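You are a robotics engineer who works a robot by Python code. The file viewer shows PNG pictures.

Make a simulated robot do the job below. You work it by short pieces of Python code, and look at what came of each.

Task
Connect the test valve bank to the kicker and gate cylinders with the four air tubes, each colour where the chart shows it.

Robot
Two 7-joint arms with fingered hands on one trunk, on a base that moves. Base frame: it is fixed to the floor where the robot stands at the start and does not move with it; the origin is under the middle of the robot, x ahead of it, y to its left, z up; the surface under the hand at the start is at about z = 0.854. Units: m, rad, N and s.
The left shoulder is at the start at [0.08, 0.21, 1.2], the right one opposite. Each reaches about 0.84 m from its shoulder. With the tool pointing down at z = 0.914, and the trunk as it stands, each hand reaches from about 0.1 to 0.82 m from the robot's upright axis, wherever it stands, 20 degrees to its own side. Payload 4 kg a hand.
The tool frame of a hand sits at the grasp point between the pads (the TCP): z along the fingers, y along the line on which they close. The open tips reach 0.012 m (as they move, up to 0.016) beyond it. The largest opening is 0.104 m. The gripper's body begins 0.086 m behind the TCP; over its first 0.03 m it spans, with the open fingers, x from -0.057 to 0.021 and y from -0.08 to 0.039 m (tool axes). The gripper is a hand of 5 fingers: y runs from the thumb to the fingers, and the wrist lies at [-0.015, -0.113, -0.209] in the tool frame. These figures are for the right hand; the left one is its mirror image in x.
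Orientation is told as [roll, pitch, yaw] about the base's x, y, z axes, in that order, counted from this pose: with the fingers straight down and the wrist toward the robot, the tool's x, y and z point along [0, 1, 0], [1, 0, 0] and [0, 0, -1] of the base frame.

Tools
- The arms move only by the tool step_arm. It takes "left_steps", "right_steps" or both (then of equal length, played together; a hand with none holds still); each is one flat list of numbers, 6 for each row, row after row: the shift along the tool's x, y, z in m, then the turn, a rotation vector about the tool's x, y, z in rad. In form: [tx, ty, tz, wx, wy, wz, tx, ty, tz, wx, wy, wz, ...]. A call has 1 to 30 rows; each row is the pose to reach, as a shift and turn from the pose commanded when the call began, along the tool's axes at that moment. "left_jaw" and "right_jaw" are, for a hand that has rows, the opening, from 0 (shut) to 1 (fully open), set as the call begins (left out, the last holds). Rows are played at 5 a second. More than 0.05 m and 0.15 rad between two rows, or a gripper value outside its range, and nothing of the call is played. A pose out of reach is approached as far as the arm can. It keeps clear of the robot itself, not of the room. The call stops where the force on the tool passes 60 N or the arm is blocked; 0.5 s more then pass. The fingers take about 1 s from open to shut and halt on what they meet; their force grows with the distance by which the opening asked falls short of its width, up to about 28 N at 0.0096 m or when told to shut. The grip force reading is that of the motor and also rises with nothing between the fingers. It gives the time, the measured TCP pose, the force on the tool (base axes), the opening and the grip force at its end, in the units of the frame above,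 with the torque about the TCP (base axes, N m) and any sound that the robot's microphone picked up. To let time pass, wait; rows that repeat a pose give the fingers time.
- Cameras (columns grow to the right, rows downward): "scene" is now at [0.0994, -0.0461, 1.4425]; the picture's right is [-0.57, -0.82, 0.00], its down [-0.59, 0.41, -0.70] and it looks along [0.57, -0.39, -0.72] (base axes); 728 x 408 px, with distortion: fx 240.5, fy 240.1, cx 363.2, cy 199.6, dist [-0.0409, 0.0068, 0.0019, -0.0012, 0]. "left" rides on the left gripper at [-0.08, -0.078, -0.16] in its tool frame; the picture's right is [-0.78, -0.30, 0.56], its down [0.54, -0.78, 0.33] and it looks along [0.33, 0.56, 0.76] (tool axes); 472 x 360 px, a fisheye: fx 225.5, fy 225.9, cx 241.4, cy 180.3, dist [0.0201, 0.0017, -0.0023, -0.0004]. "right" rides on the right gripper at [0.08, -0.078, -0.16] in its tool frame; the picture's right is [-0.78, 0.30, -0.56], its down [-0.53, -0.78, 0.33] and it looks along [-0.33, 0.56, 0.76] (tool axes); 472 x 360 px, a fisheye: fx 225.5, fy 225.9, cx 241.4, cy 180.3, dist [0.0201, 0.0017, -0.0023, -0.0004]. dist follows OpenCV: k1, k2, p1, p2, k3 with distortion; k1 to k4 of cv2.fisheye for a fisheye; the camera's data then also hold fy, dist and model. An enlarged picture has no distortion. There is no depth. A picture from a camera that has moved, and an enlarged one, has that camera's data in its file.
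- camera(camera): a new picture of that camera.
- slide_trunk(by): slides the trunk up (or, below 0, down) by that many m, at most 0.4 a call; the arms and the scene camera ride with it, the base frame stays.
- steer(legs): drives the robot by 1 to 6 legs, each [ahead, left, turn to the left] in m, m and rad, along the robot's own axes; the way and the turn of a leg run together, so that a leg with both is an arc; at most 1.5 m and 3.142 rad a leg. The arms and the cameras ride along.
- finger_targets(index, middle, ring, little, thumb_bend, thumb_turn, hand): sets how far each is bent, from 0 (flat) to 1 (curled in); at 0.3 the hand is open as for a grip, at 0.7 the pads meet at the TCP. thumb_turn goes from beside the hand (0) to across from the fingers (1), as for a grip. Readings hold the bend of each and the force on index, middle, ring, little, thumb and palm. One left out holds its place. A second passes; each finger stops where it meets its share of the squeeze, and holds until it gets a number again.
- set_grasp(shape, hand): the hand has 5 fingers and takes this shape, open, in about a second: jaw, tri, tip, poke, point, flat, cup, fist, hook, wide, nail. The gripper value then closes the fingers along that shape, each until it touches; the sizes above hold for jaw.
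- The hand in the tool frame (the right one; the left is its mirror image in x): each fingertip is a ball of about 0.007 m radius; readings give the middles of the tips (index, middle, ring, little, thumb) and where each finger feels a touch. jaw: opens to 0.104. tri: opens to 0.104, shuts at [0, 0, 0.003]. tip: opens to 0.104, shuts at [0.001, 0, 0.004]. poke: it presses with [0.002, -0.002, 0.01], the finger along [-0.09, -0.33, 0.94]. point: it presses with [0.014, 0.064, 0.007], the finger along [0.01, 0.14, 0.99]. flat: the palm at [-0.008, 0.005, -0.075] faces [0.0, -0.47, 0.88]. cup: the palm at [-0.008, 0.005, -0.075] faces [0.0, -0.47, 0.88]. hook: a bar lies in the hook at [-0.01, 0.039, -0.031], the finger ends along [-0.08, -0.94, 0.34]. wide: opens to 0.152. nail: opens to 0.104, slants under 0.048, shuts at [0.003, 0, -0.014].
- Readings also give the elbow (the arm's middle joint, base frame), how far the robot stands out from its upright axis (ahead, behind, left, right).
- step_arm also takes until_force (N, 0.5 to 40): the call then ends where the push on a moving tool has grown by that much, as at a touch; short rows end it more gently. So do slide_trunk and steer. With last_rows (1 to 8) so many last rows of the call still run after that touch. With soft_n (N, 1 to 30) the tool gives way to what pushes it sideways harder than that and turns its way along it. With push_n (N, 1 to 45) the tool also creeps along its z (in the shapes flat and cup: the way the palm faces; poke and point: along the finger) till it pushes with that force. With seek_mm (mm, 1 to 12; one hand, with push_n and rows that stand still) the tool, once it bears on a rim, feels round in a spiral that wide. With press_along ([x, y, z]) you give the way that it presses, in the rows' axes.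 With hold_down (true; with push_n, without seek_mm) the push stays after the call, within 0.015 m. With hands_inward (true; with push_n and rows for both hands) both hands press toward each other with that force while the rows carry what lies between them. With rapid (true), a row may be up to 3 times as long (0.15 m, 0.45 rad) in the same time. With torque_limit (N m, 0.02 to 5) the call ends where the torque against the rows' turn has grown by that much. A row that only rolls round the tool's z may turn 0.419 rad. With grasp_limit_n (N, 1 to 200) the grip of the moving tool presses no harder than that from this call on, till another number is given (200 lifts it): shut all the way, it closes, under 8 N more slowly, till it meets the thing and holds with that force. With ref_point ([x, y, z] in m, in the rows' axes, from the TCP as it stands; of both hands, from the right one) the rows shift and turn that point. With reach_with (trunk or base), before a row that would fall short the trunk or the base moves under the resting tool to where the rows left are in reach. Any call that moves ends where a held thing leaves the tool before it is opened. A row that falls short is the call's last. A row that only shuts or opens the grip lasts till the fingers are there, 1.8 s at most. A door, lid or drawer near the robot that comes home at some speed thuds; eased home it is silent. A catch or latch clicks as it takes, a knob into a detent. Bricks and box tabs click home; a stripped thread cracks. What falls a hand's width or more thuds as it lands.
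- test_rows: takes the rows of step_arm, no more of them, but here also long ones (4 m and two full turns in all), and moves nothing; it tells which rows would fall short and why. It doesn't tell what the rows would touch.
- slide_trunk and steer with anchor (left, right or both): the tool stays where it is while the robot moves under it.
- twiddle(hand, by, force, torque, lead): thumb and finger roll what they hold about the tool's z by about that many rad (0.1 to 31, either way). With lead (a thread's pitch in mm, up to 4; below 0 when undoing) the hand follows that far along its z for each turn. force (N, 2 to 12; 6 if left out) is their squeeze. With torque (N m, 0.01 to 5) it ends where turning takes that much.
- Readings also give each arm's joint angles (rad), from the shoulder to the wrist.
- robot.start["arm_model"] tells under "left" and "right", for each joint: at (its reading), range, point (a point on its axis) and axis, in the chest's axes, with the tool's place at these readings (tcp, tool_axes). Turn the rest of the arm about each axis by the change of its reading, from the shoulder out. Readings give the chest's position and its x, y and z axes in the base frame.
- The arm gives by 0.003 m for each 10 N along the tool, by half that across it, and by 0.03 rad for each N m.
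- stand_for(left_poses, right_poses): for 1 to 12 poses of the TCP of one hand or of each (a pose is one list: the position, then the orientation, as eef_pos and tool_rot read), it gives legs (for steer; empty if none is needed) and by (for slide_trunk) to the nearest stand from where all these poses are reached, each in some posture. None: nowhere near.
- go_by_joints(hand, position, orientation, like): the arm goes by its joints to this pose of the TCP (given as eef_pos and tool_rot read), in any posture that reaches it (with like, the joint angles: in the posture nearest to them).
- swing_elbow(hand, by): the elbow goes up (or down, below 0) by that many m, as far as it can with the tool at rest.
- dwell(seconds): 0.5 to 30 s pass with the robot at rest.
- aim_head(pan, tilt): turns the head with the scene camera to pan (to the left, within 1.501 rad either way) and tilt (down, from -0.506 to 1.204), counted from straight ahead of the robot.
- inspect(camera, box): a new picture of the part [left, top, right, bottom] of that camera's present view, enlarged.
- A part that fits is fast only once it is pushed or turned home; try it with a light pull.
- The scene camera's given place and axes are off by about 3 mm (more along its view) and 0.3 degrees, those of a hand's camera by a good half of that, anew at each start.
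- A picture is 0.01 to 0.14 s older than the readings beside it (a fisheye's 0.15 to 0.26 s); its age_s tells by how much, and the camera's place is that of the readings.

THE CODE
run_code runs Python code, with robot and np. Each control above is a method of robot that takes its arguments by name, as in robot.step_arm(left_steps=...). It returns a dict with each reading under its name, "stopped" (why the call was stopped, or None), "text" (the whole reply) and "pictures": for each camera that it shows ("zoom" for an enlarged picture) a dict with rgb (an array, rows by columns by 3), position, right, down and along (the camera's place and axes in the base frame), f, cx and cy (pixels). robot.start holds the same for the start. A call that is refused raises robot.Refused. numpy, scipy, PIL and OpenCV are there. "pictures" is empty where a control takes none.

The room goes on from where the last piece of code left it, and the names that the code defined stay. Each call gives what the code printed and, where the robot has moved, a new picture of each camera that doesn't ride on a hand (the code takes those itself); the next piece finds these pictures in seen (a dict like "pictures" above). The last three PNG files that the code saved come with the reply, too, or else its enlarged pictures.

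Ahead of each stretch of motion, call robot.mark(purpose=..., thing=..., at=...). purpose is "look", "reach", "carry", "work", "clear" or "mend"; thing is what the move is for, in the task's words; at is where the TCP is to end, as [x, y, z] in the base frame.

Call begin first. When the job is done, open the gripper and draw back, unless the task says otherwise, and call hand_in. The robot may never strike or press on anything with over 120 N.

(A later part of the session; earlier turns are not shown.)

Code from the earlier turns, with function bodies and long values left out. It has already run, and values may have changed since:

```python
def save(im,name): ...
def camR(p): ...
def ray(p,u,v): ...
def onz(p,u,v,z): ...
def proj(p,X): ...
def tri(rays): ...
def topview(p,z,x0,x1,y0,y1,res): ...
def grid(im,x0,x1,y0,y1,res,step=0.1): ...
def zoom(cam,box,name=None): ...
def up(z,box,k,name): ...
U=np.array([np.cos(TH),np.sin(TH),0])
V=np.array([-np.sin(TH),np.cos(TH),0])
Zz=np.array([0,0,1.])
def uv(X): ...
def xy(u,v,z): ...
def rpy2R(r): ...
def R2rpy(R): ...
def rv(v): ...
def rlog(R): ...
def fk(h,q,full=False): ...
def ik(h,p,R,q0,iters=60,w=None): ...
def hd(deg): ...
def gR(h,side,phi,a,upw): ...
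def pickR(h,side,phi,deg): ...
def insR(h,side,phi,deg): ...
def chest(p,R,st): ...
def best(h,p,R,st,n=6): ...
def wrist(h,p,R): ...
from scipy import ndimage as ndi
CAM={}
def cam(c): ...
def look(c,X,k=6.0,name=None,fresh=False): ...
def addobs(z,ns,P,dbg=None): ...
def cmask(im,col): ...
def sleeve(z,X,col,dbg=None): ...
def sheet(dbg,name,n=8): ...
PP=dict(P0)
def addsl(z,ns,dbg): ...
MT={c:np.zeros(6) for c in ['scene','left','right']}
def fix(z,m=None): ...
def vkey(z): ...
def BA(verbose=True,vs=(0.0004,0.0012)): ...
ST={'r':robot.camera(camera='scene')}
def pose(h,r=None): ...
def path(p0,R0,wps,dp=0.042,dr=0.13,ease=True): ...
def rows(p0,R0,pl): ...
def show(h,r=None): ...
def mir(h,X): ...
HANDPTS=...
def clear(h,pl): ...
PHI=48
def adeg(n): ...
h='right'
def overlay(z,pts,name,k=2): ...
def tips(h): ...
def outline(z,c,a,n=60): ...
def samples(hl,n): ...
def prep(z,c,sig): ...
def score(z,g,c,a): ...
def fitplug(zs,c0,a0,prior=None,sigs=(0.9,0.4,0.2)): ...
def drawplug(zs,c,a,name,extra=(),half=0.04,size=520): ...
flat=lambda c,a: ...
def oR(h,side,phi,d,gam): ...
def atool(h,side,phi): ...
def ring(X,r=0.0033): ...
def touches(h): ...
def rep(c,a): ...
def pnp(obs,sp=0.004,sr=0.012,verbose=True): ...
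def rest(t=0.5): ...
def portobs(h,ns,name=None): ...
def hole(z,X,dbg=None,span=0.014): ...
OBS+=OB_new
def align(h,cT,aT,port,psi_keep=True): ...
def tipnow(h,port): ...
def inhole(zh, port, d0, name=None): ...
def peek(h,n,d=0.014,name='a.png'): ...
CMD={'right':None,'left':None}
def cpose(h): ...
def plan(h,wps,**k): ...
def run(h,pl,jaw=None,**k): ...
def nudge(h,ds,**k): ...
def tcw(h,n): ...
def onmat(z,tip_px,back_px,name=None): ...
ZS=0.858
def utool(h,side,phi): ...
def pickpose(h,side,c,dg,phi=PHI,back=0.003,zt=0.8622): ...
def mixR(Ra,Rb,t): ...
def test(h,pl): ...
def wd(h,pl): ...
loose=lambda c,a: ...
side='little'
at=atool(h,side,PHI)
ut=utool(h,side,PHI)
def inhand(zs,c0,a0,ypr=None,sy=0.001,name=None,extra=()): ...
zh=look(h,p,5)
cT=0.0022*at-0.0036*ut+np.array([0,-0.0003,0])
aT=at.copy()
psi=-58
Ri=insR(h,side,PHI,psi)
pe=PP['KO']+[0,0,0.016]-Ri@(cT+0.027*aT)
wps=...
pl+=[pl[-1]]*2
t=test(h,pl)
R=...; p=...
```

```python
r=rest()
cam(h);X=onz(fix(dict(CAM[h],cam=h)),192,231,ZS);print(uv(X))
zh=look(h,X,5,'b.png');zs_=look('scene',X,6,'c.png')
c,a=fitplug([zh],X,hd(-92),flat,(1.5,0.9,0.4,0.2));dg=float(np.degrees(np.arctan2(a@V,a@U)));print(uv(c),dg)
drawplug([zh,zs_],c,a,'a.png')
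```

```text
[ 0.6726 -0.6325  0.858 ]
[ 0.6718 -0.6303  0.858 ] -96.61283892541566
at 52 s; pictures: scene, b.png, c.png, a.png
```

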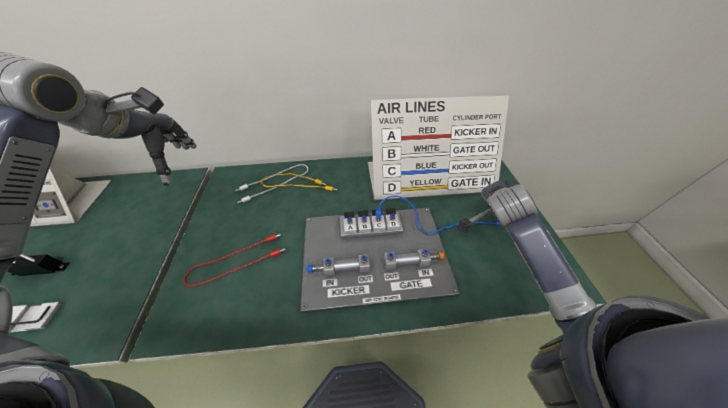

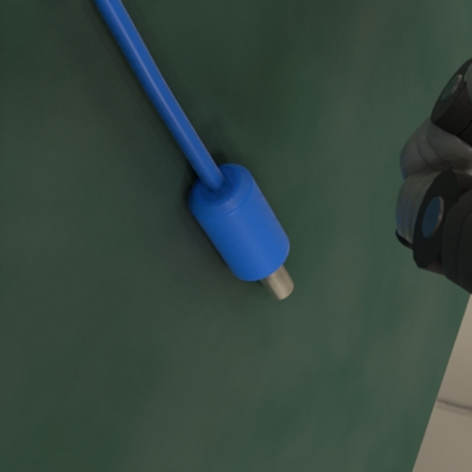

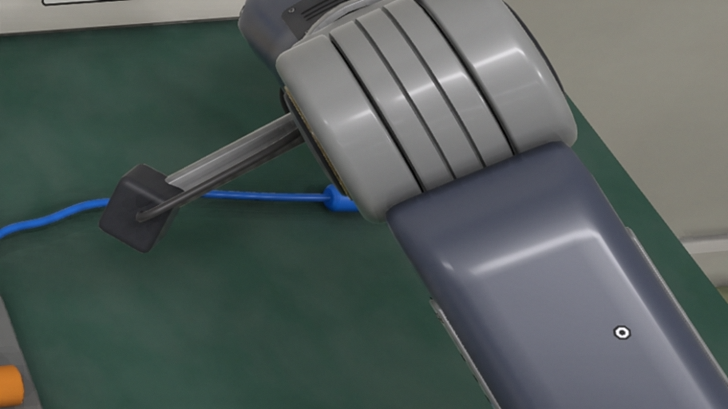

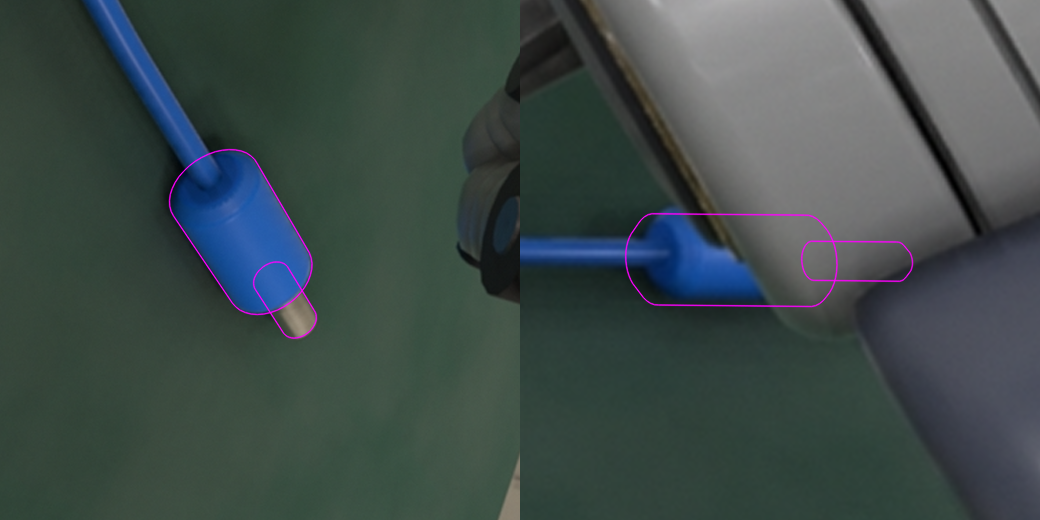

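```python
cB=xy(0.6725,-0.632,ZS)
pg,Rp=pickpose(h,'little',cB,dg,zt=0.8612)
robot.mark(purpose='mend',thing='pick up the dropped blue tube end',at=list(pg))
CMD[h]=None
pl=plan(h,[(pg+[0,0,0.03],Rp)],ease=False)+[(pg+[0,0,d],Rp) for d in (0.015,0.005,0.001,0,0)]
r=run(h,pl,jaw=0.27);print([uv(t-cB) for t in tips(h)])
zh=look(h,cB,5);drawplug([zh],cB,hd(dg),'b.png')
```

```text
t 53.5 stop: None uv [ 0.6744 -0.6287  0.8609] F [0.7 0.1 0.7] T [-0.03, -0.05, 0.01] w 0.0267 g 0.2 ff [0.5, 0.1, 0.0, 0.0, 0.3, 0.0]
  tips [-0.0006, 0.0209, 0.0037] [-0.0006, -0.0217, 0.0026] q [1.351, 0.651, -1.464, 1.716, -0.162, -1.285, 0.127] elb [ 0.2922 -0.5634  0.9614]
  >> right_touch: [[0.0028, 0.0227, 0.0127], -, -, -, -]
  >> right joints allow a turn about the tool's z of: [2.967, -3.491]
  meas-cmd [ 0.9 -0.7 -0.3] [-0.  4.  2.]
[array([ 0.0223, -0.0019,  0.0005]), array([-0.0199,  0.0036,  0.0015])]
at 54 s; pictures: scene, b.png
```

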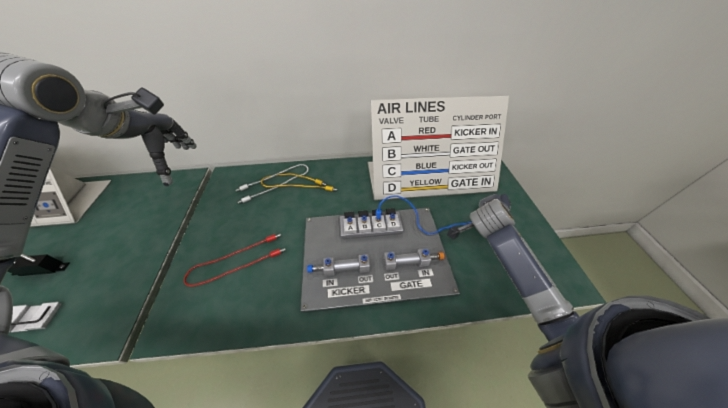

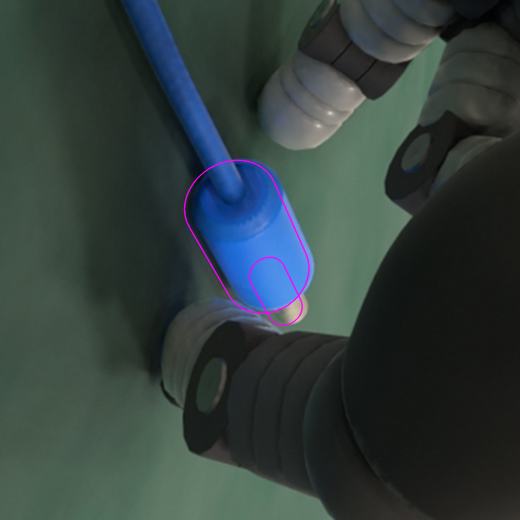

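```python
r=nudge(h,[(0,0,0)],jaw=0,grasp_limit_n=8)
p,R=pose(h);zh=look(h,p,5);cT,aT=inhand([zh],0.003*at-0.003*ut+[0,-0.001,0],at,ypr=-0.0005,name='a.png')
```

```text
t 54.2 stop: None uv [ 0.6749 -0.6277  0.8618] F [1.1 0.4 1.3] T [-0.01, -0.01, 0.0] w 0.0092 g 0.0 ff [2.1, 0.1, 0.0, 0.1, 0.6, 0.0]
  tips [0.0014, 0.0124, 0.0048] [0.0003, -0.0149, 0.003] q [1.351, 0.651, -1.464, 1.716, -0.162, -1.285, 0.127] elb [ 0.2915 -0.5654  0.9578]
  >> left_mean force: [-0.34, -0.12, 0.11]
  >> right_mean force: [0.01, 0.03, 0.71]
  >> right_touch: [[0.0033, 0.0126, 0.0109], -, -, -, [0.0007, -0.0088, 0.0045]]
  >> right joints allow a turn about the tool's z of: [2.967, -3.491]
  meas-cmd [1.4 0.2 0.6] [-1.  2.  2.]
centre along 5.0 y -0.5 up -2.9  axis y 0.053 up -0.03 score [np.float64(0.49)] touch up/y/along [array([-10.3,  12.6,   4.8]), array([-3.8, -8.8,  2.5])]
at 54 s; pictures: scene, a.png
```

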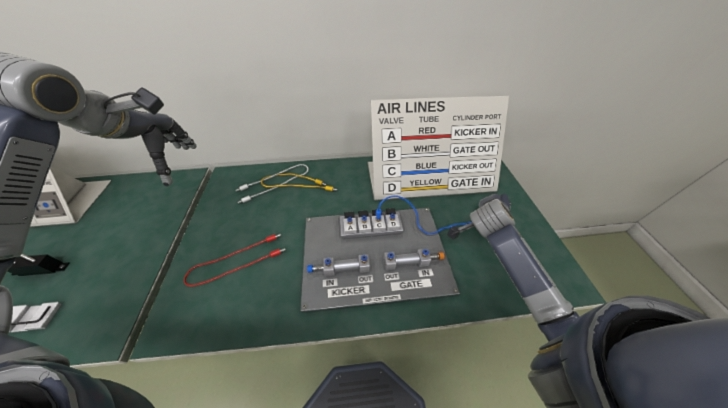

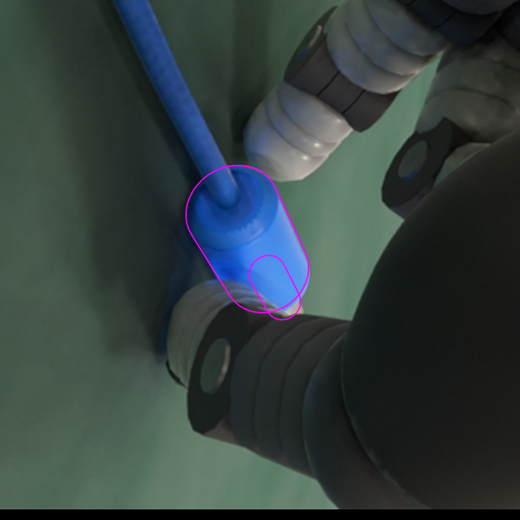

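```python
r=rest(0.6);show(h)
p,R=pose(h);zh=look(h,p,5);cT,aT=inhand([zh],0.004*at-0.003*ut+[0,-0.001,0],at,ypr=-0.001,name='a.png')
```

```text
t 54.8 stop: None uv [ 0.6748 -0.6277  0.8617] F [-1.1  0.1  1.5] T [-0.01, 0.0, 0.02] w 0.0075 g 3.5 ff [7.8, 0.0, 0.0, 0.0, 5.9, 0.1]
  tips [0.0013, 0.0088, 0.0038] [0.0004, -0.0151, 0.0024] q [1.349, 0.651, -1.464, 1.716, -0.162, -1.286, 0.127] elb [ 0.2915 -0.5654  0.9578]
  >> left_mean force: [-0.1, -0.06, 0.14]
  >> right_mean force: [0.52, -0.41, 1.67]
  >> right_touch: [[0.0009, 0.0061, 0.006], -, -, -, [0.0008, -0.0093, 0.004]]
centre along 6.3 y -0.9 up -3.8  axis y 0.001 up 0.018 score [np.float64(0.35)] touch up/y/along [array([-5.1,  6.1,  3.3]), array([-3.5, -9.3,  2.1])]
at 55 s; pictures: scene, a.png
```

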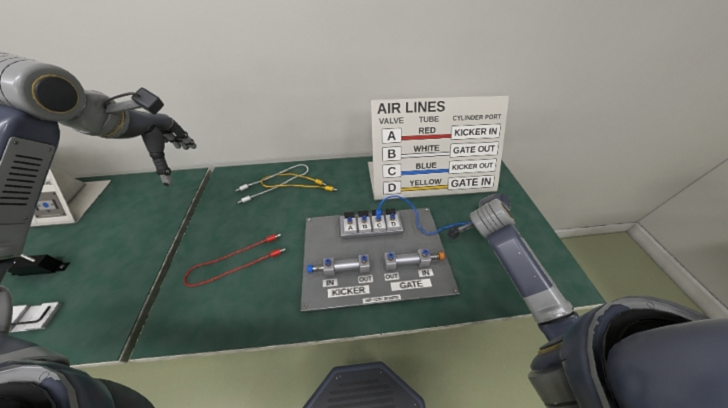

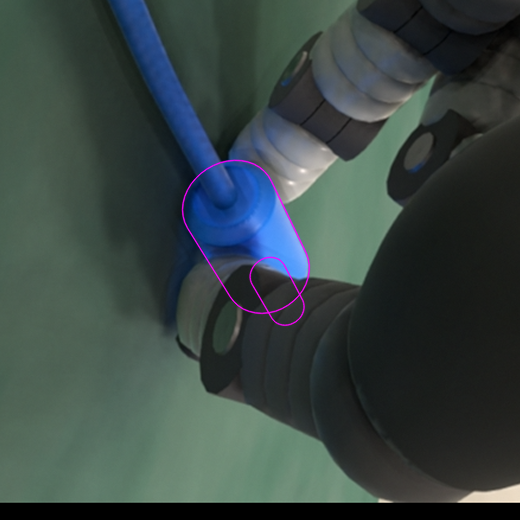

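```python
cT=0.006*at-0.0039*ut+np.array([0,-0.001,0]);aT=at.copy()
Ri=insR(h,side,PHI,psi);pe=PP['KO']+[0,0,0.014]-Ri@(cT+0.027*aT)
p,R=cpose(h)
wps=[(p+[0,0,0.035]+0.005*V,R),(xy(0.65,-0.555,0.955),oR(h,side,PHI,-87,25)),(xy(0.60,-0.42,0.995),oR(h,side,PHI,-74,60)),(xy(0.578,-0.27,0.985),oR(h,side,PHI,-62,86)),(pe,Ri)]
pl=[(p+[0,0,0.005],R)]+path(p+[0,0,0.005],R,wps);pl+=[pl[-1]]*2;t=test(h,pl);print(t)
if t.startswith('every'):
    robot.mark(purpose='carry',thing='blue tube, second end to kicker OUT',at=list(PP['KO']+[0,0,0.018]))
    r=run(h,pl)
    p,R=pose(h)
    zs=[look(h,p-[0,0,0.015],4),look('scene',p-[0,0,0.015])]
    drawplug(zs,p+R@cT,R@aT,'a.png',[ring(PP['KO'])],0.04)
    up(CAM[h],(0,0,472,360),2,'b.png');z=look('scene',xy(0.6,-0.3,0.98),2.4,'c.png')
```

```text
every row is in reach
right fingertips at the last pose, as now bent (base frame): [[0.483, -0.393, 0.951], [0.481, -0.441, 0.98], [0.481, -0.459, 0.974], [0.483, -0.47, 0.969], [0.461, -0.399, 0.951]]
t 59.3 stop: None uv [ 0.5818 -0.2143  0.9526] F [ 0.1  0.3 -0.3] T [-0.01, 0.03, -0.01] w 0.009 g 2.9 ff [3.5, 0.0, 0.0, 0.0, 3.5, 0.0]
  tips [0.0015, 0.0099, 0.0045] [-0.0001, -0.0146, 0.0032] q [0.916, 0.421, -0.995, 1.878, 1.257, -1.494, 0.178] elb [ 0.325  -0.4841  0.9178]
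  >> left_mean force: [0.07, -0.31, 0.01]
  >> right_mean force: [-0.25, -0.04, -0.24]
  >> right_touch: [[0.0006, 0.0056, 0.0049], -, -, -, [0.0009, -0.009, 0.0038]]
  >> right joints allow a turn about the tool's z of: [3.316, -2.967]
  meas-cmd [-0.1  0.5 -0.7] [-1. -3. -2.]
at 59 s; pictures: scene, a.png, b.png, c.png
```

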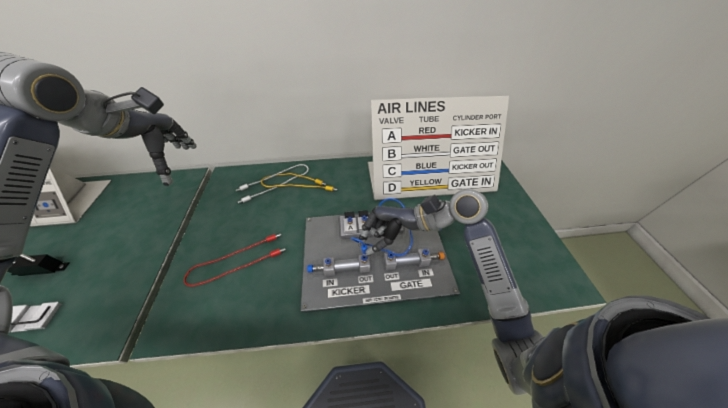

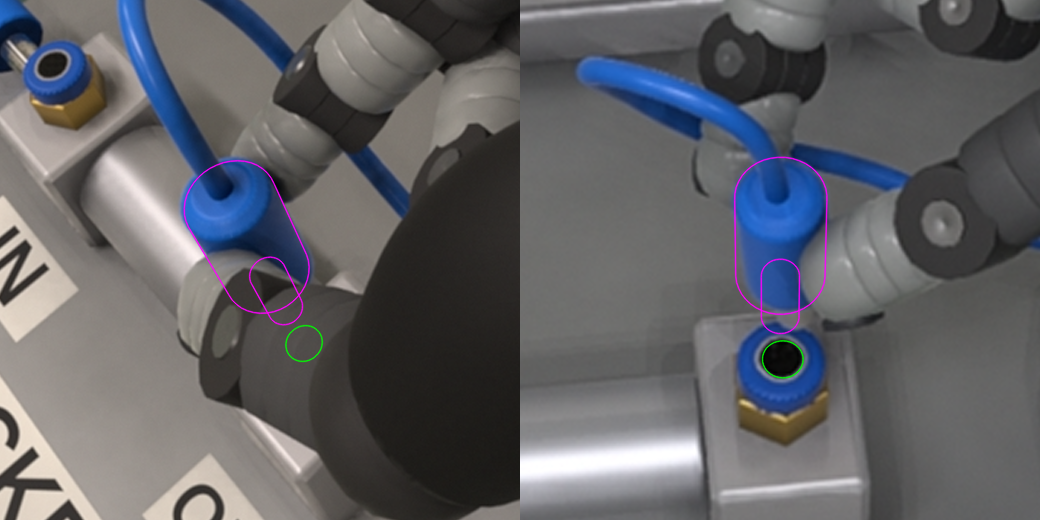

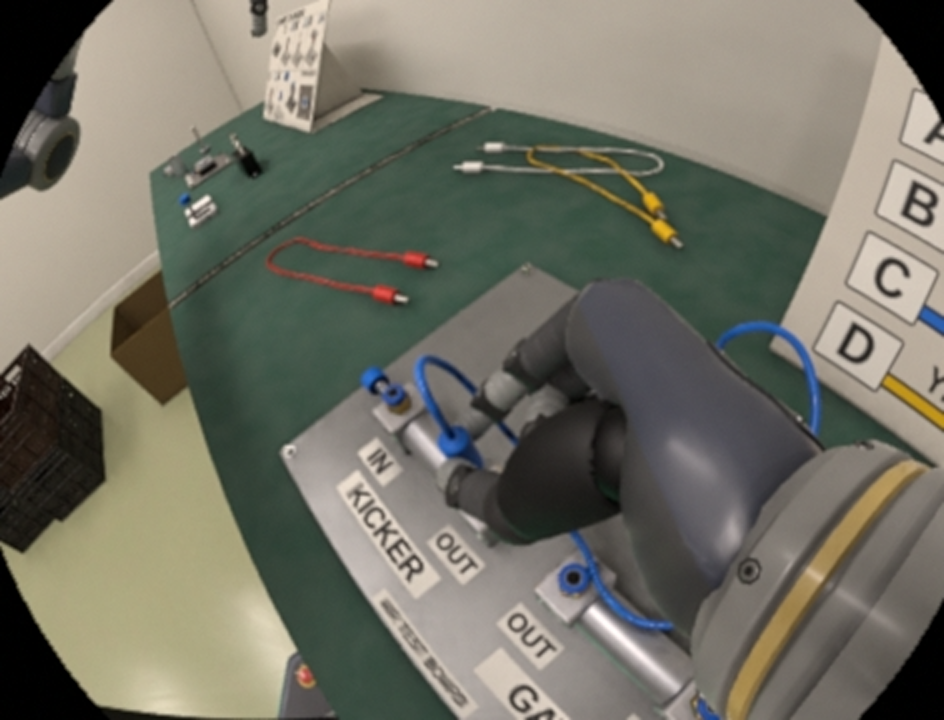

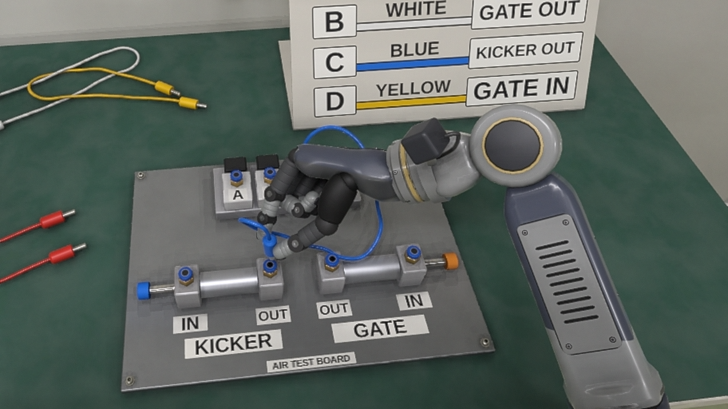

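```python
OB_new=portobs(h,['KI','GO'],'b.png');dx=pnp(OB_new,0.001,0.003)
zsc=look('scene',p-[0,0,0.015]);dbg=[];n0=len(OBS);addobs(zsc,['KO','KI','GO'],PP,dbg);ob_s=OBS[n0:];del OBS[n0:];dxs=pnp(ob_s,0.0005,0.002)
def pre(z,dx):
    o=fix(z,MT[z['cam']]+dx);o['cam']='none';return o
MT['none']=np.zeros(6)
zs=[pre(look(h,p-[0,0,0.012],5),dx),pre(zsc,dxs)]
cT,aT=inhand(zs,cT,aT,sy=0.003,name='a.png',extra=[ring(PP['KO'])])
print('tip-port',tipnow(h,PP['KO']),uv(R@aT))
```

```text
right KI [243.0581 227.5405] [-3.5674 -3.3393]
right GO [207.9782 210.076 ] [-6.1056  0.0335]
pnp [-0.3  0.5 -0.5 -1.2 -1.3 -0.4] res mm [[-0.04, 0.01], [0.03, 0.01]]
scene KO [356.1055 243.2766] [-1.8361 -4.8754]
scene KI [139.2628 263.7958] [-0.673  -4.2524]
scene GO [515.7137 227.9305] [-2.6826 -5.6201]
pnp [ 0.   0.   0.  -0.2  0.4  0.3] res mm [[0.02, -0.04], [0.01, -0.01], [-0.02, 0.05]]
centre along 4.6 y -2.2 up -3.8  axis y -0.016 up 0.061 score [np.float64(0.35), np.float64(0.42)] touch up/y/along [array([-4. ,  5.6,  2.8]), array([-3.4, -9. ,  1.9])]
tip-port [-0.4 -1.9 14.8] [ 0.022  -0.0617 -0.9979]
at 59 s; pictures: b.png, a.png
```

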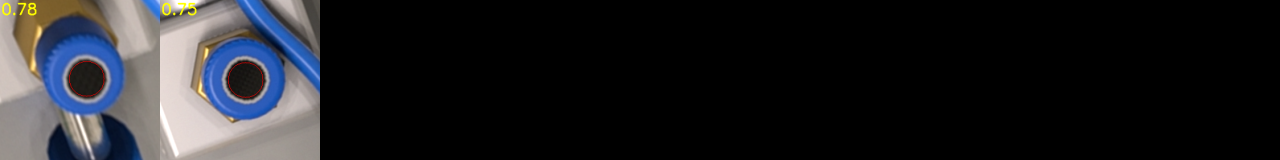

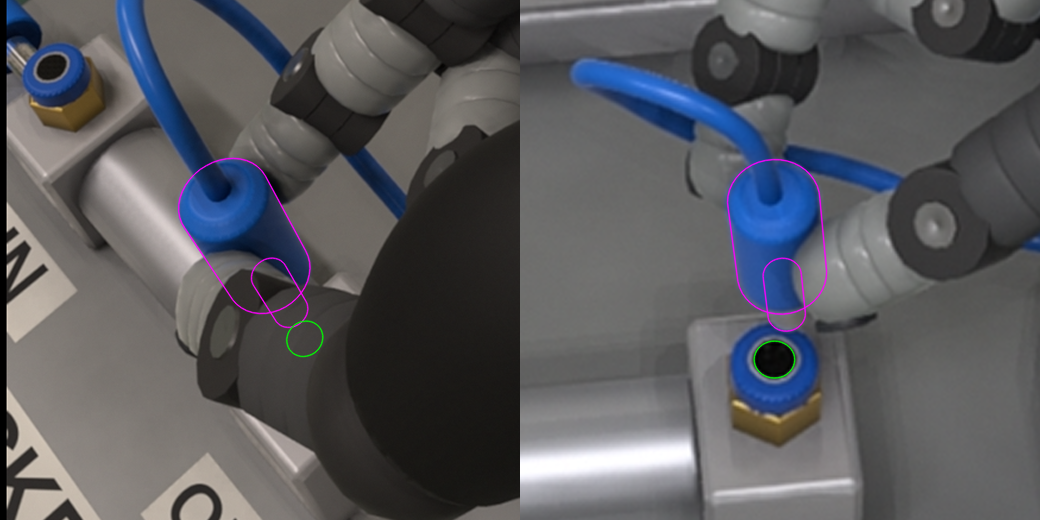

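```python
def align(h,cT,aT,port):
    p,R=pose(h);aw=R@aT;ax=np.cross(aw,-Zz);s=np.linalg.norm(ax)
    Rn=rv(ax/s*np.arcsin(s))@R if s>1e-6 else R
    return (lambda d:(port+np.array([0,0,d])-Rn@(cT+0.027*aT),Rn))
CMD[h]=None;A_=align(h,cT,aT,PP['KO'])
robot.mark(purpose='work',thing='push blue tube into kicker OUT',at=list(A_(-0.014)[0]))
r=run(h,[A_(d) for d in [0.008,0.003,0.0005,-0.002,-0.004,-0.004,-0.004]])
print('tip-port',tipnow(h,PP['KO']))
p,R=pose(h);zs=[look(h,p-[0,0,0.012],5),pre(look('scene',p-[0,0,0.015]),dxs)]
drawplug(zs,p+R@cT,R@aT,'a.png',[ring(PP['KO'])],0.03)
```

```text
t 61.1 stop: None uv [ 0.5823 -0.215   0.9338] F [0.1 0.4 1.6] T [-0.01, -0.05, -0.01] w 0.0074 g 7.9 ff [6.8, 0.1, 0.1, 0.0, 6.0, 0.1]
  tips [0.0007, 0.0088, 0.0051] [0.0012, -0.0132, 0.0028] q [0.972, 0.36, -1.025, 1.812, 1.292, -1.475, 0.082] elb [ 0.3122 -0.4722  0.9134]
  >> left_mean force: [-0.1, 0.12, -0.28]
  >> right_mean force: [0.34, 0.28, 2.33]
  >> right_touch: [[0.0009, 0.0052, 0.0045], -, -, -, [0.002, -0.0088, 0.0043]]
  >> right joints allow a turn about the tool's z of: [3.316, -2.793]
  meas-cmd [-0.7 -0.6  0.1] [0. 5. 3.]
tip-port [-0.8 -0.6 -3.9]
at 61 s; pictures: scene, a.png
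```

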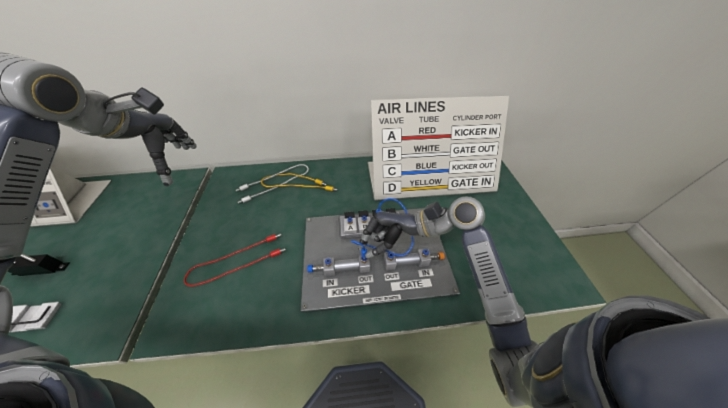

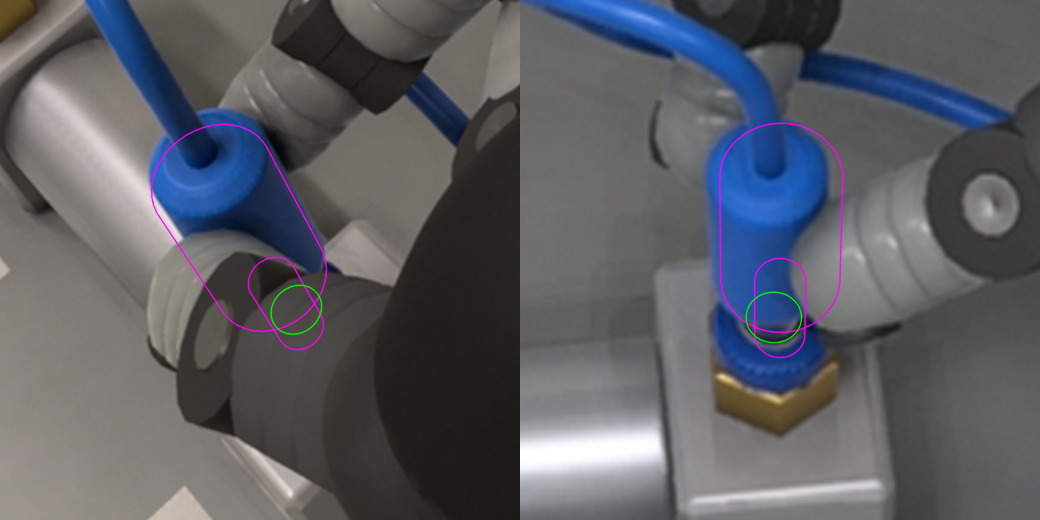

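```python
r=nudge(h,[(0.3,0.3,-3),(0.5,0.3,-6),(0.5,0,-8),(0.5,0,-8),(0.5,0,-8)],jaw=0,grasp_limit_n=14)
print('tip-port',tipnow(h,PP['KO']),tcw(h,'KO'))
p,R=pose(h);zs=[look(h,p-[0,0,0.012],5),pre(look('scene',p-[0,0,0.015]),dxs)]
drawplug(zs,PP['KO']+[0,0,0.0175],-Zz,'a.png',[ring(PP['KO'])],0.03)
```

```text
t 62.3 stop: None uv [ 0.584  -0.2161  0.9274] F [0.1 0.3 6.2] T [0.02, -0.02, 0.02] w 0.0074 g 14.2 ff [13.9, 0.0, 0.0, 0.0, 13.3, 0.0]
  tips [0.0006, 0.0096, 0.0045] [0.0003, -0.0127, 0.0021] q [0.979, 0.342, -1.028, 1.796, 1.285, -1.473, 0.056] elb [ 0.3094 -0.4677  0.9134]
  >> left_mean force: [-0.24, -0.24, 0.3]
  >> right_mean force: [0.78, 0.24, 6.32]
  >> right_touch: [[0.0008, 0.0052, 0.0055], -, -, -, [0.0018, -0.0076, 0.0044]]
  >> right joints allow a turn about the tool's z of: [3.316, -2.793]
  meas-cmd [ 0.6 -1.7  1.7] [1. 3. 1.]
tip-port [  1.   -1.7 -10.3] [array([ 7. ,  2.8, 18.4]), array([-3.8, -4.2, 19.7])]
at 62 s; pictures: scene, a.png
```

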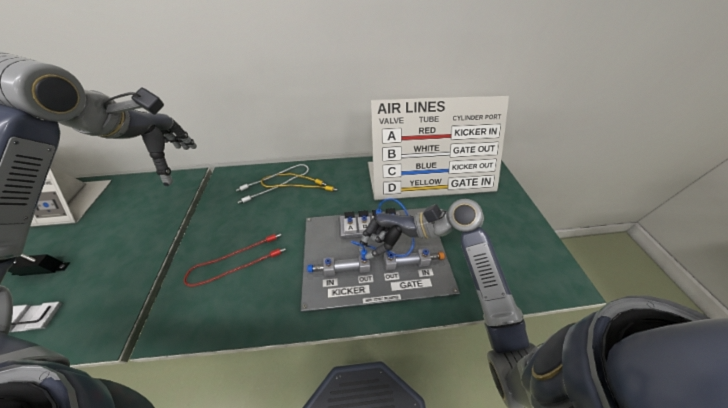

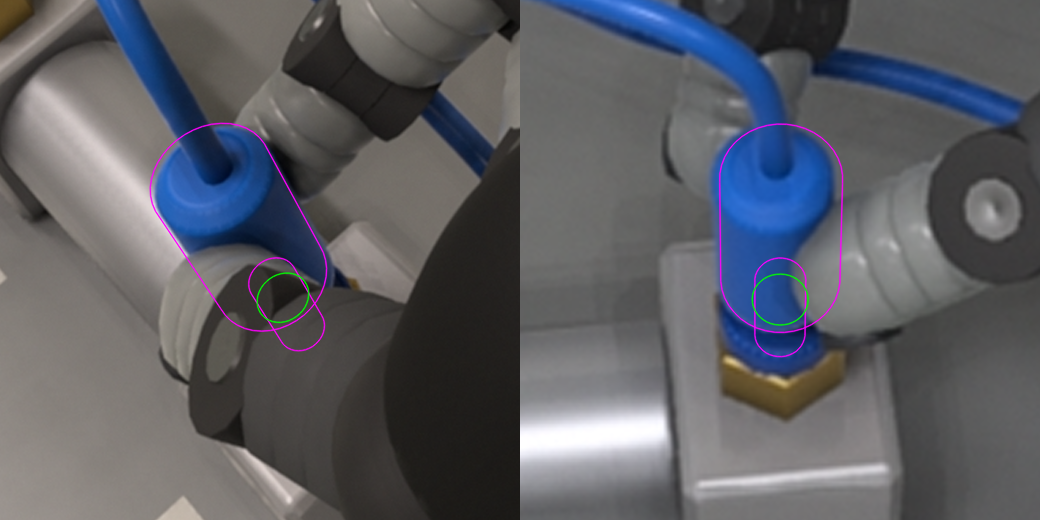

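```python
c_hold=cpose(h)
r=nudge(h,[(-0.03*d,0.13*d+0.4,-d) for d in [0,3,6,9,11,12,12]],jaw=0,grasp_limit_n=200)
print('tip-port',tipnow(h,PP['KO']),tcw(h,'KO'))
p,R=pose(h);zs=[look(h,p-[0,0,0.012],5),pre(look('scene',p-[0,0,0.015]),dxs)]
drawplug(zs,PP['KO']+[0,0,0.013],-Zz,'a.png',[ring(PP['KO'])],0.03)
```

```text
t 63.9 stop: None uv [ 0.5823 -0.2156  0.9216] F [ 0.6 -5.1 18. ] T [0.09, 0.03, 0.06] w 0.0055 g 27.9 ff [27.9, 0.0, 0.0, 0.1, 31.1, 0.1]
  tips [0.0021, 0.0094, 0.0041] [0.0021, -0.0118, 0.0022] q [0.986, 0.323, -1.03, 1.78, 1.278, -1.466, 0.026] elb [ 0.3052 -0.4667  0.9128]
  >> right_touch: [[0.002, 0.005, 0.0038], -, -, -, [0.0034, -0.008, 0.0036]]
  >> right joints allow a turn about the tool's z of: [3.316, -2.793]
  >> heard: snap
  meas-cmd [-0.8 -3.2  7.9] [11. -0. -0.]
tip-port [ -0.6  -0.9 -16. ] [array([ 5.3,  2.7, 14.6]), array([-6.1, -3.6, 15.6])]
at 64 s; pictures: scene, a.png
```

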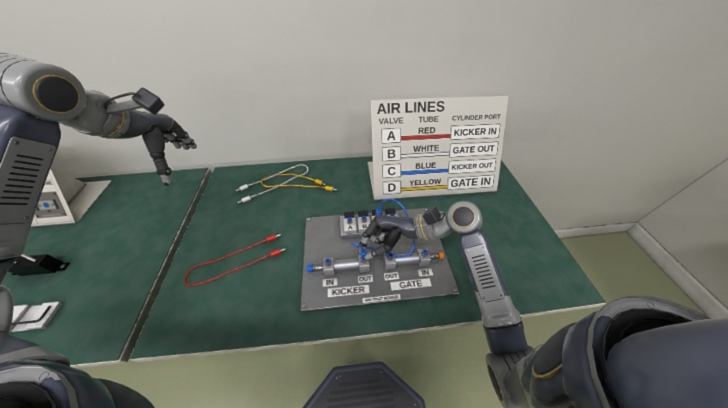

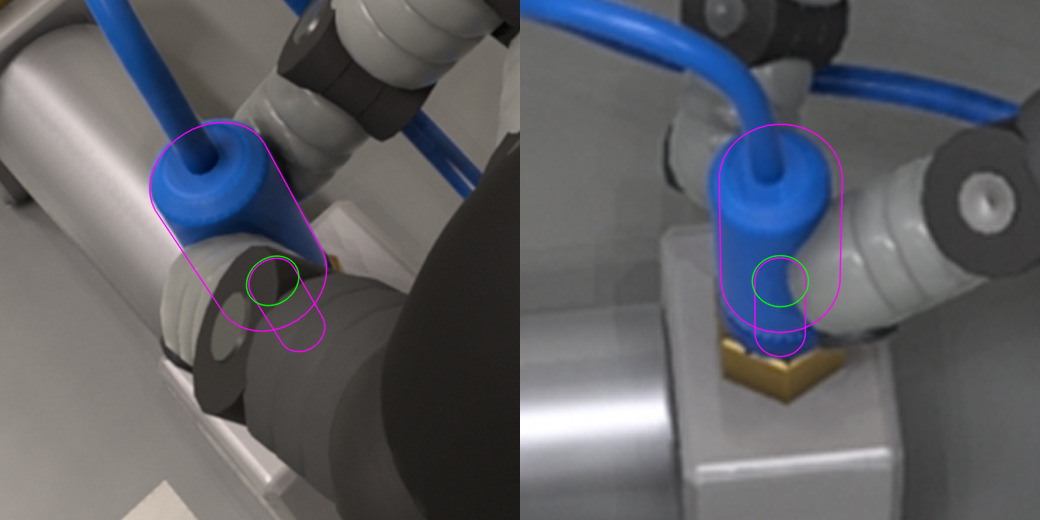

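```python
p,R=cpose(h);q0=xy(0.5825,-0.2145,0.9225)
robot.mark(purpose='clear',thing='blue plug at kicker OUT',at=list(xy(0.55,-0.46,1.07)))
r=run(h,[(q0,R),(q0+[0,0,0.001],R)],jaw=0.27)
wps=[(q0+0.02*hd(-75)+[0,0,0.035],R),(xy(0.57,-0.31,1.03),R),(xy(0.55,-0.50,1.07),oR(h,'little',PHI,-70,70))]
pl=plan(h,wps);wd(h,pl);t=test(h,pl);print(t)
if t.startswith('every'): r=run(h,pl)
z=look('scene',xy(0.64,-0.27,0.92),4,'a.png');zblue=z
up(cam(h),(0,0,472,360),2,'b.png')
```

```text
t 64.8 stop: None uv [ 0.5816 -0.216   0.9229] F [-0.7  0.7 -0.2] T [-0.01, -0.04, -0.01] w 0.0199 g 0.1 ff [0.1, 0.0, 0.0, 0.0, 0.1, 0.0]
  tips [0.0003, 0.0168, 0.0037] [0.0017, -0.0186, 0.0024] q [0.981, 0.328, -1.028, 1.792, 1.271, -1.477, 0.044] elb [ 0.3056 -0.466   0.911 ]
  >> right joints allow a turn about the tool's z of: [3.316, -2.793]
  meas-cmd [-0.9 -1.5 -0.6] [-1.  3.  5.]
wrist-shoulder [0.34, 0.33, 0.33, 0.32, 0.32, 0.32, 0.32, 0.32, 0.33, 0.33]
every row is in reach
right fingertips at the last pose, as now bent (base frame): [[0.371, -0.655, 1.066], [0.347, -0.69, 1.114], [0.345, -0.708, 1.112], [0.344, -0.722, 1.112], [0.327, -0.656, 1.069]]
t 68.3 stop: None uv [ 0.549  -0.5023  1.0704] F [-0.5  0.2  0.6] T [-0.02, 0.01, 0.0] w 0.0253 g 0.0 ff [0.1, 0.0, 0.0, 0.0, 0.1, 0.0]
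  tips [0.0012, 0.0214, 0.0038] [-0.0002, -0.0222, 0.0034] q [1.531, 1.059, -0.84, 1.812, 1.759, -1.785, 0.033] elb [ 0.2689 -0.6418  1.0388]
  >> right joints allow a turn about the tool's z of: [1.92, -1.745]
  meas-cmd [-1.  -2.3  0.4] [0. 5. 2.]
at 68 s; pictures: scene, a.png, b.png
```

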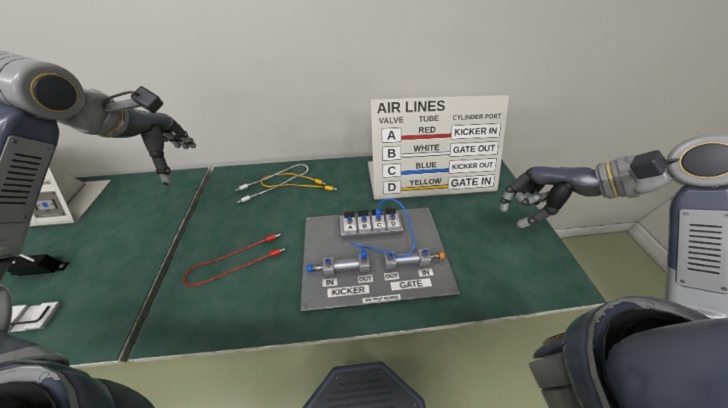

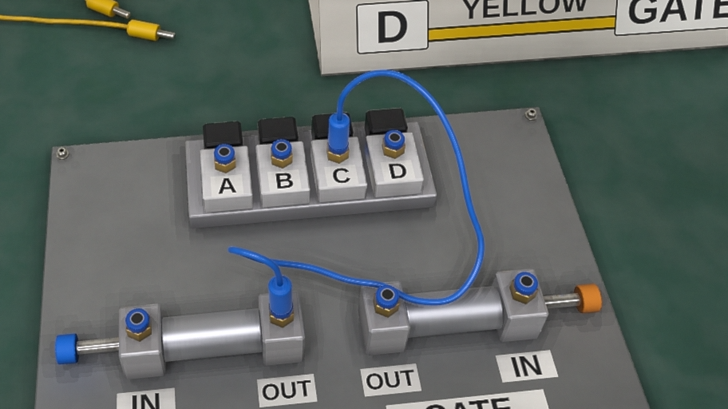

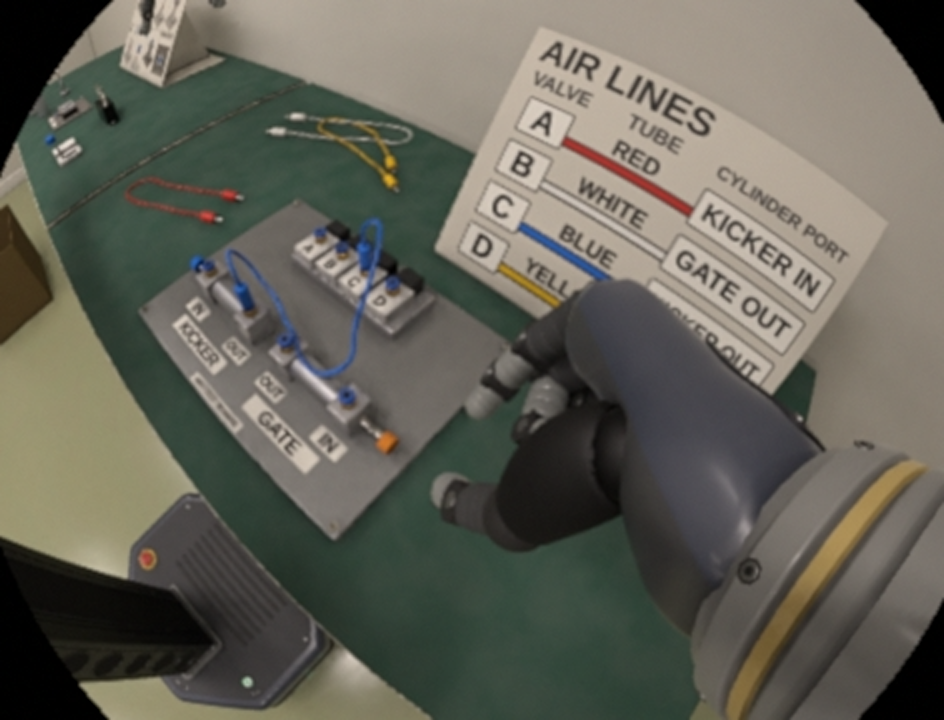

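```python
r=rest()
z1=look('scene',xy(0.64,-0.27,0.92),4);z2=look('right',xy(0.64,-0.27,0.92),3.6,'b.png')
def trace(z1,pts,z2,col,zr=(0.853,1.12)):
    m=cmask(z2['rgb'],col);f1,f2=fix(z1),fix(z2);out=[]
    for q in pts:
        zs=np.arange(zr[0],zr[1],0.0005);o,d=ray(f1,*q);X=o+d*((zs-o[2])/d[2])[:,None];u=np.round(proj(f2,X)).astype(int)
        ok=(u[:,0]>=0)&(u[:,0]<m.shape[1])&(u[:,1]>=0)&(u[:,1]<m.shape[0]);hit=np.zeros(len(zs),bool);hit[ok]=m[u[ok,1],u[ok,0]]
        lab,n=ndi.label(hit);cs=[X[lab==i+1].mean(0) for i in range(n)];out.append(cs);print(q,[np.round(uv(c),3).tolist() for c in cs])
    return out
o=trace(z1,[(340,105),(352,84),(380,73),(412,83),(440,115),(458,160),(475,220),(480,262),(462,292),(432,302),(405,295),(385,285),(350,281),(305,267),(260,258),(232,249),(272,265)],z2,'B')
z=look('scene',PP['GO'],6);up(z,(260,130,470,280),4,'a.png')
for n in ['C','KO']:
    zs=[look('scene',PP[n]),look('right',PP[n])];drawplug(zs,PP[n]+[0,0,0.013],-Zz,'c.png' if n=='C' else 'b.png',[],0.03)
```

```text
(340, 105) [[0.715, -0.267, 0.928], [0.697, -0.264, 0.949]]
(352, 84) [[0.712, -0.274, 0.953], [0.708, -0.273, 0.956], [0.7, -0.271, 0.966]]
(380, 73) [[0.696, -0.288, 0.98]]
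(412, 83) [[0.682, -0.306, 0.983], [0.67, -0.302, 0.998]]
(440, 115) [[0.657, -0.318, 0.982], [0.641, -0.312, 1.002], [0.637, -0.311, 1.007], [0.625, -0.306, 1.022], [0.62, -0.304, 1.028]]
(458, 160) [[0.64, -0.33, 0.955]]
(475, 220) [[0.614, -0.339, 0.925], [0.568, -0.316, 1.001], [0.551, -0.307, 1.029], [0.537, -0.3, 1.051], [0.534, -0.299, 1.056], [0.532, -0.297, 1.061]]
(480, 262) [[0.596, -0.341, 0.905], [0.568, -0.326, 0.956], [0.564, -0.324, 0.962], [0.559, -0.321, 0.972]]
(462, 292) [[0.576, -0.325, 0.905]]
(432, 302) [[0.59, -0.313, 0.869], [0.586, -0.311, 0.876], [0.581, -0.309, 0.886], [0.578, -0.307, 0.893]]
(405, 295) [[0.581, -0.29, 0.898], [0.574, -0.287, 0.912], [0.571, -0.286, 0.917], [0.569, -0.286, 0.921]]
(385, 285) [[0.587, -0.278, 0.902], [0.584, -0.277, 0.908], [0.584, -0.277, 0.909]]
(350, 281) [[0.593, -0.257, 0.901], [0.566, -0.25, 0.952]]
(305, 267) [[0.602, -0.229, 0.909], [0.573, -0.225, 0.959], [0.571, -0.225, 0.962], [0.558, -0.222, 0.986], [0.551, -0.221, 0.998]]
(260, 258) [[0.602, -0.201, 0.924], [0.581, -0.2, 0.961]]
(232, 249) [[0.6, -0.184, 0.941], [0.599, -0.184, 0.942], [0.595, -0.184, 0.949], [0.59, -0.184, 0.957]]
(272, 265) [[0.605, -0.209, 0.91], [0.578, -0.206, 0.955]]
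at 69 s; pictures: scene, a.png, c.png, b.png
```

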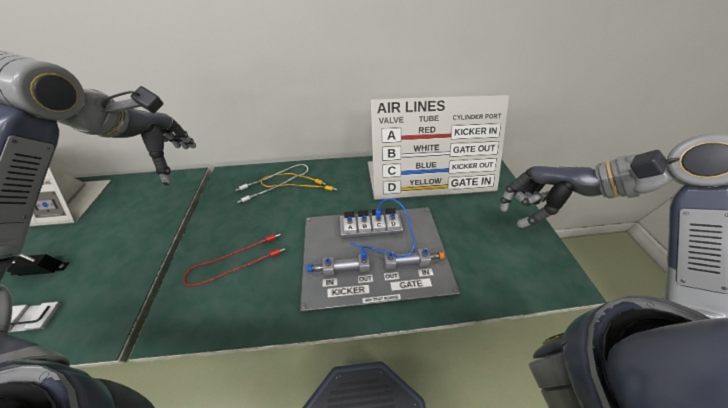

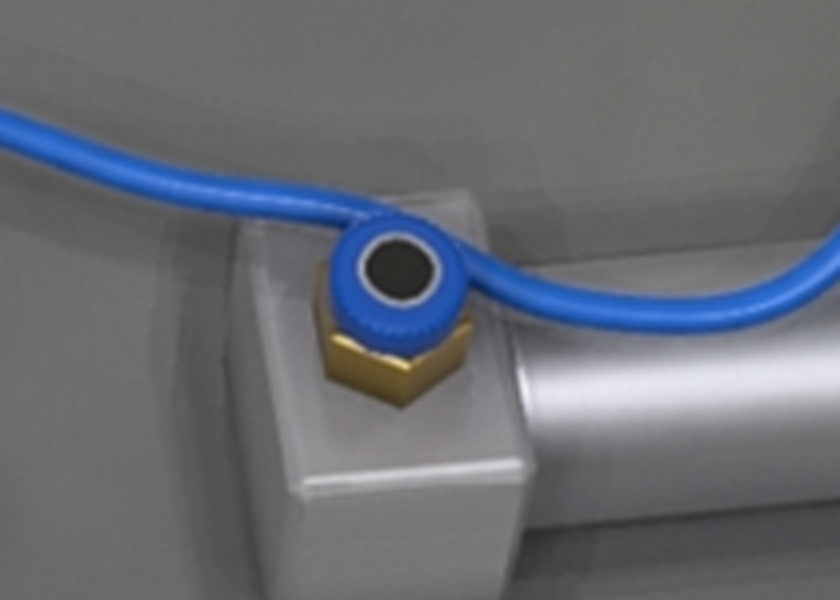

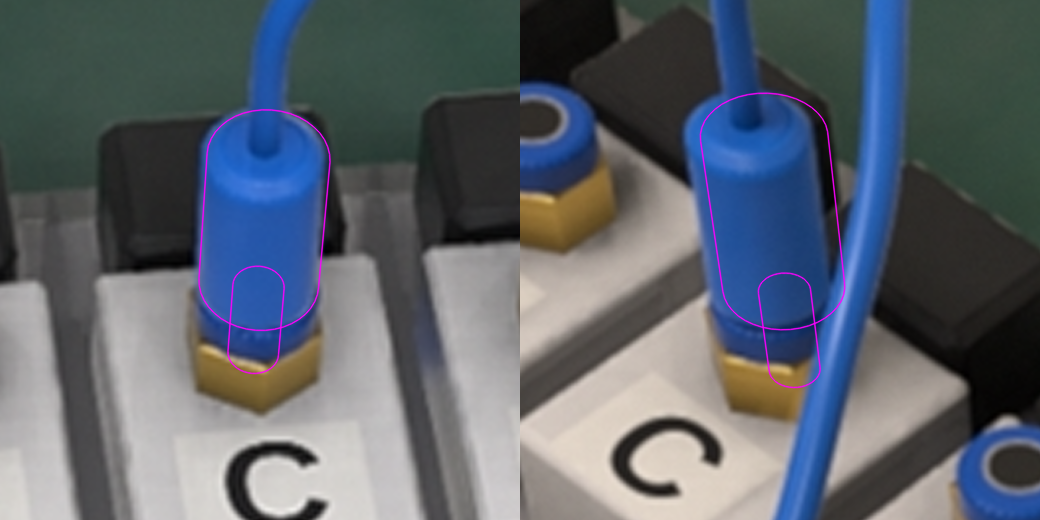

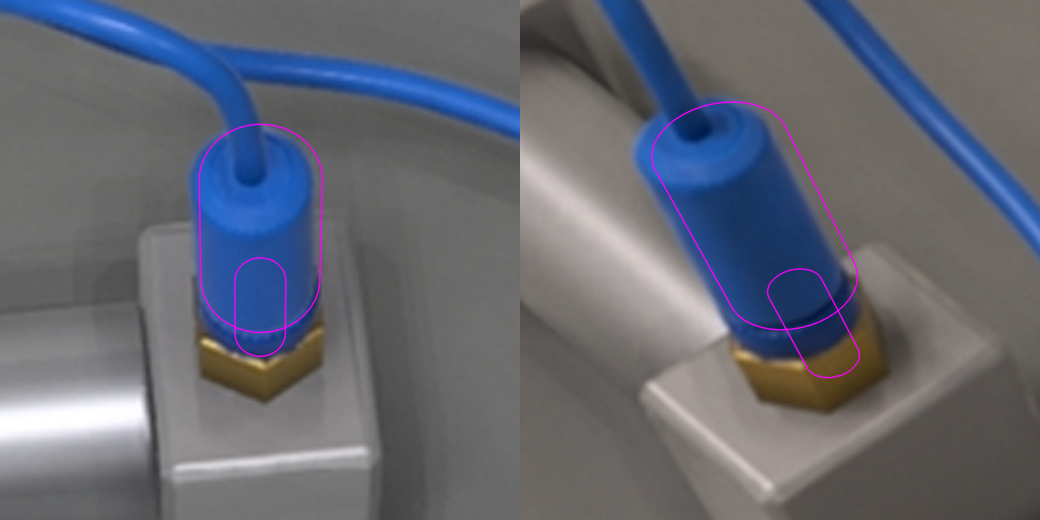

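```python
BLUE=[xy(*q) for q in [(0.699,-0.265,0.92),(0.698,-0.266,0.955),(0.696,-0.288,0.98),(0.682,-0.306,0.983),(0.657,-0.318,0.975),(0.64,-0.33,0.955),(0.614,-0.339,0.925),(0.596,-0.341,0.905),(0.582,-0.328,0.895),(0.578,-0.307,0.893),(0.587,-0.278,0.897),(0.602,-0.229,0.909),(0.602,-0.201,0.924),(0.595,-0.184,0.949),(0.581,-0.2,0.961),(0.579,-0.212,0.945),(0.579,-0.212,0.92)]]
TUBES={'blue':BLUE}
def dense(P): return np.concatenate([np.linspace(a,b,6) for a,b in zip(P[:-1],P[1:])])
HP2=dict(HANDPTS,idxtip=([0.001,0.016,0.003],0.007),thtip=([0,-0.018,0.002],0.009),thIP=([0,-0.028,-0.018],0.01),th2=([0,-0.034,-0.038],0.011),idxDIP=([0.002,0.026,-0.009],0.008),midPIP=([-0.01,0.033,-0.045],0.009),palm2=([-0.015,-0.005,-0.09],0.033),brk=([0.05,-0.09,-0.17],0.012))
def tclear(h,pl):
    for nm,P in TUBES.items():
        D=dense(P);w=(9,)
        for i,(p,R) in enumerate(pl):
            for n,(x,rr) in HP2.items():
                d=np.linalg.norm(D-(p+R@mir(h,x)),axis=1).min()-rr-0.002
                if d<w[0]: w=(round(float(d),3),n,i)
        print(' tube',nm,w)
h='left';side='index';PH=52
zY=look('scene',PP['Y2']);c,a=fitplug([zY],PP['Y2'],hd(adeg('Y2')),flat);dg=float(np.degrees(np.arctan2(a@V,a@U)));print(uv(c),dg);cY=c
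pg,Rp=pickpose(h,side,cY,dg,phi=PH,back=0.002,zt=0.8612)
robot.mark(purpose='reach',thing='yellow tube, first end',at=list(pg))
ST['r']=robot.set_grasp(shape='tip',hand='left');CAM.clear()
pl=plan(h,[(xy(0.85,-0.08,0.95),mixR(pose(h)[1],Rp,0.9)),(pg+[0,0,0.03],Rp)]);pl+=[pl[-1]]*2;clear(h,pl);tclear(h,pl);wd(h,pl);t=test(h,pl);print(t)
if t.startswith('every'):
    r=run(h,pl,jaw=0.26)
    zh=look(h,cY,4);drawplug([zh,look('scene',cY)],cY,hd(dg),'a.png')
    overlay(zh,[(t,0.007,(255,255,0)) for t in tips(h)],'b.png')
```

```text
[ 0.8703 -0.1255  0.858 ] -110.71909992655056
13 rows {'table': (0.047, 'litDIP', 12), 'wall': (0.097, 'litMCP', 10), 'chart': (0.133, 'idxPIP', 10), 'valves': (0.13, 'thumb', 10), 'cyl': (0.228, 'flange', 10)}
 tube blue (0.207, 'thtip', 10)
wrist-shoulder [0.4, 0.41, 0.42, 0.43, 0.45, 0.47, 0.49, 0.51, 0.53, 0.55, 0.56, 0.56, 0.56]
every row is in reach
left fingertips at the last pose, as now bent (base frame): [[0.822, -0.446, 0.889], [0.8, -0.377, 0.922], [0.806, -0.364, 0.915], [0.813, -0.351, 0.913], [0.734, -0.369, 0.89]]
t 73.3 stop: None uv [ 0.8718 -0.1211  0.8918] F [0.9 0.4 0.3] T [-0.03, -0.01, 0.05] w 0.0256 g 0.1 ff [0.0, 0.0, 0.0, 0.1, 0.0, 0.0]
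  tips [-0.0001, 0.0198, 0.0045] [0.0004, -0.0229, 0.0031] q [0.265, 1.08, -0.827, 0.62, 1.477, -1.018, -0.197] elb [0.518  0.1157 1.0447]
  >> left_mean force: [0.04, -0.37, -0.17]
  >> right_mean force: [-0.16, 0.05, 0.24]
  >> left joints allow a turn about the tool's z of: [0.349, -1.396]
  meas-cmd [-0.7  0.1  0.6] [4. 1. 0.]
at 73 s; pictures: scene, a.png, b.png
```

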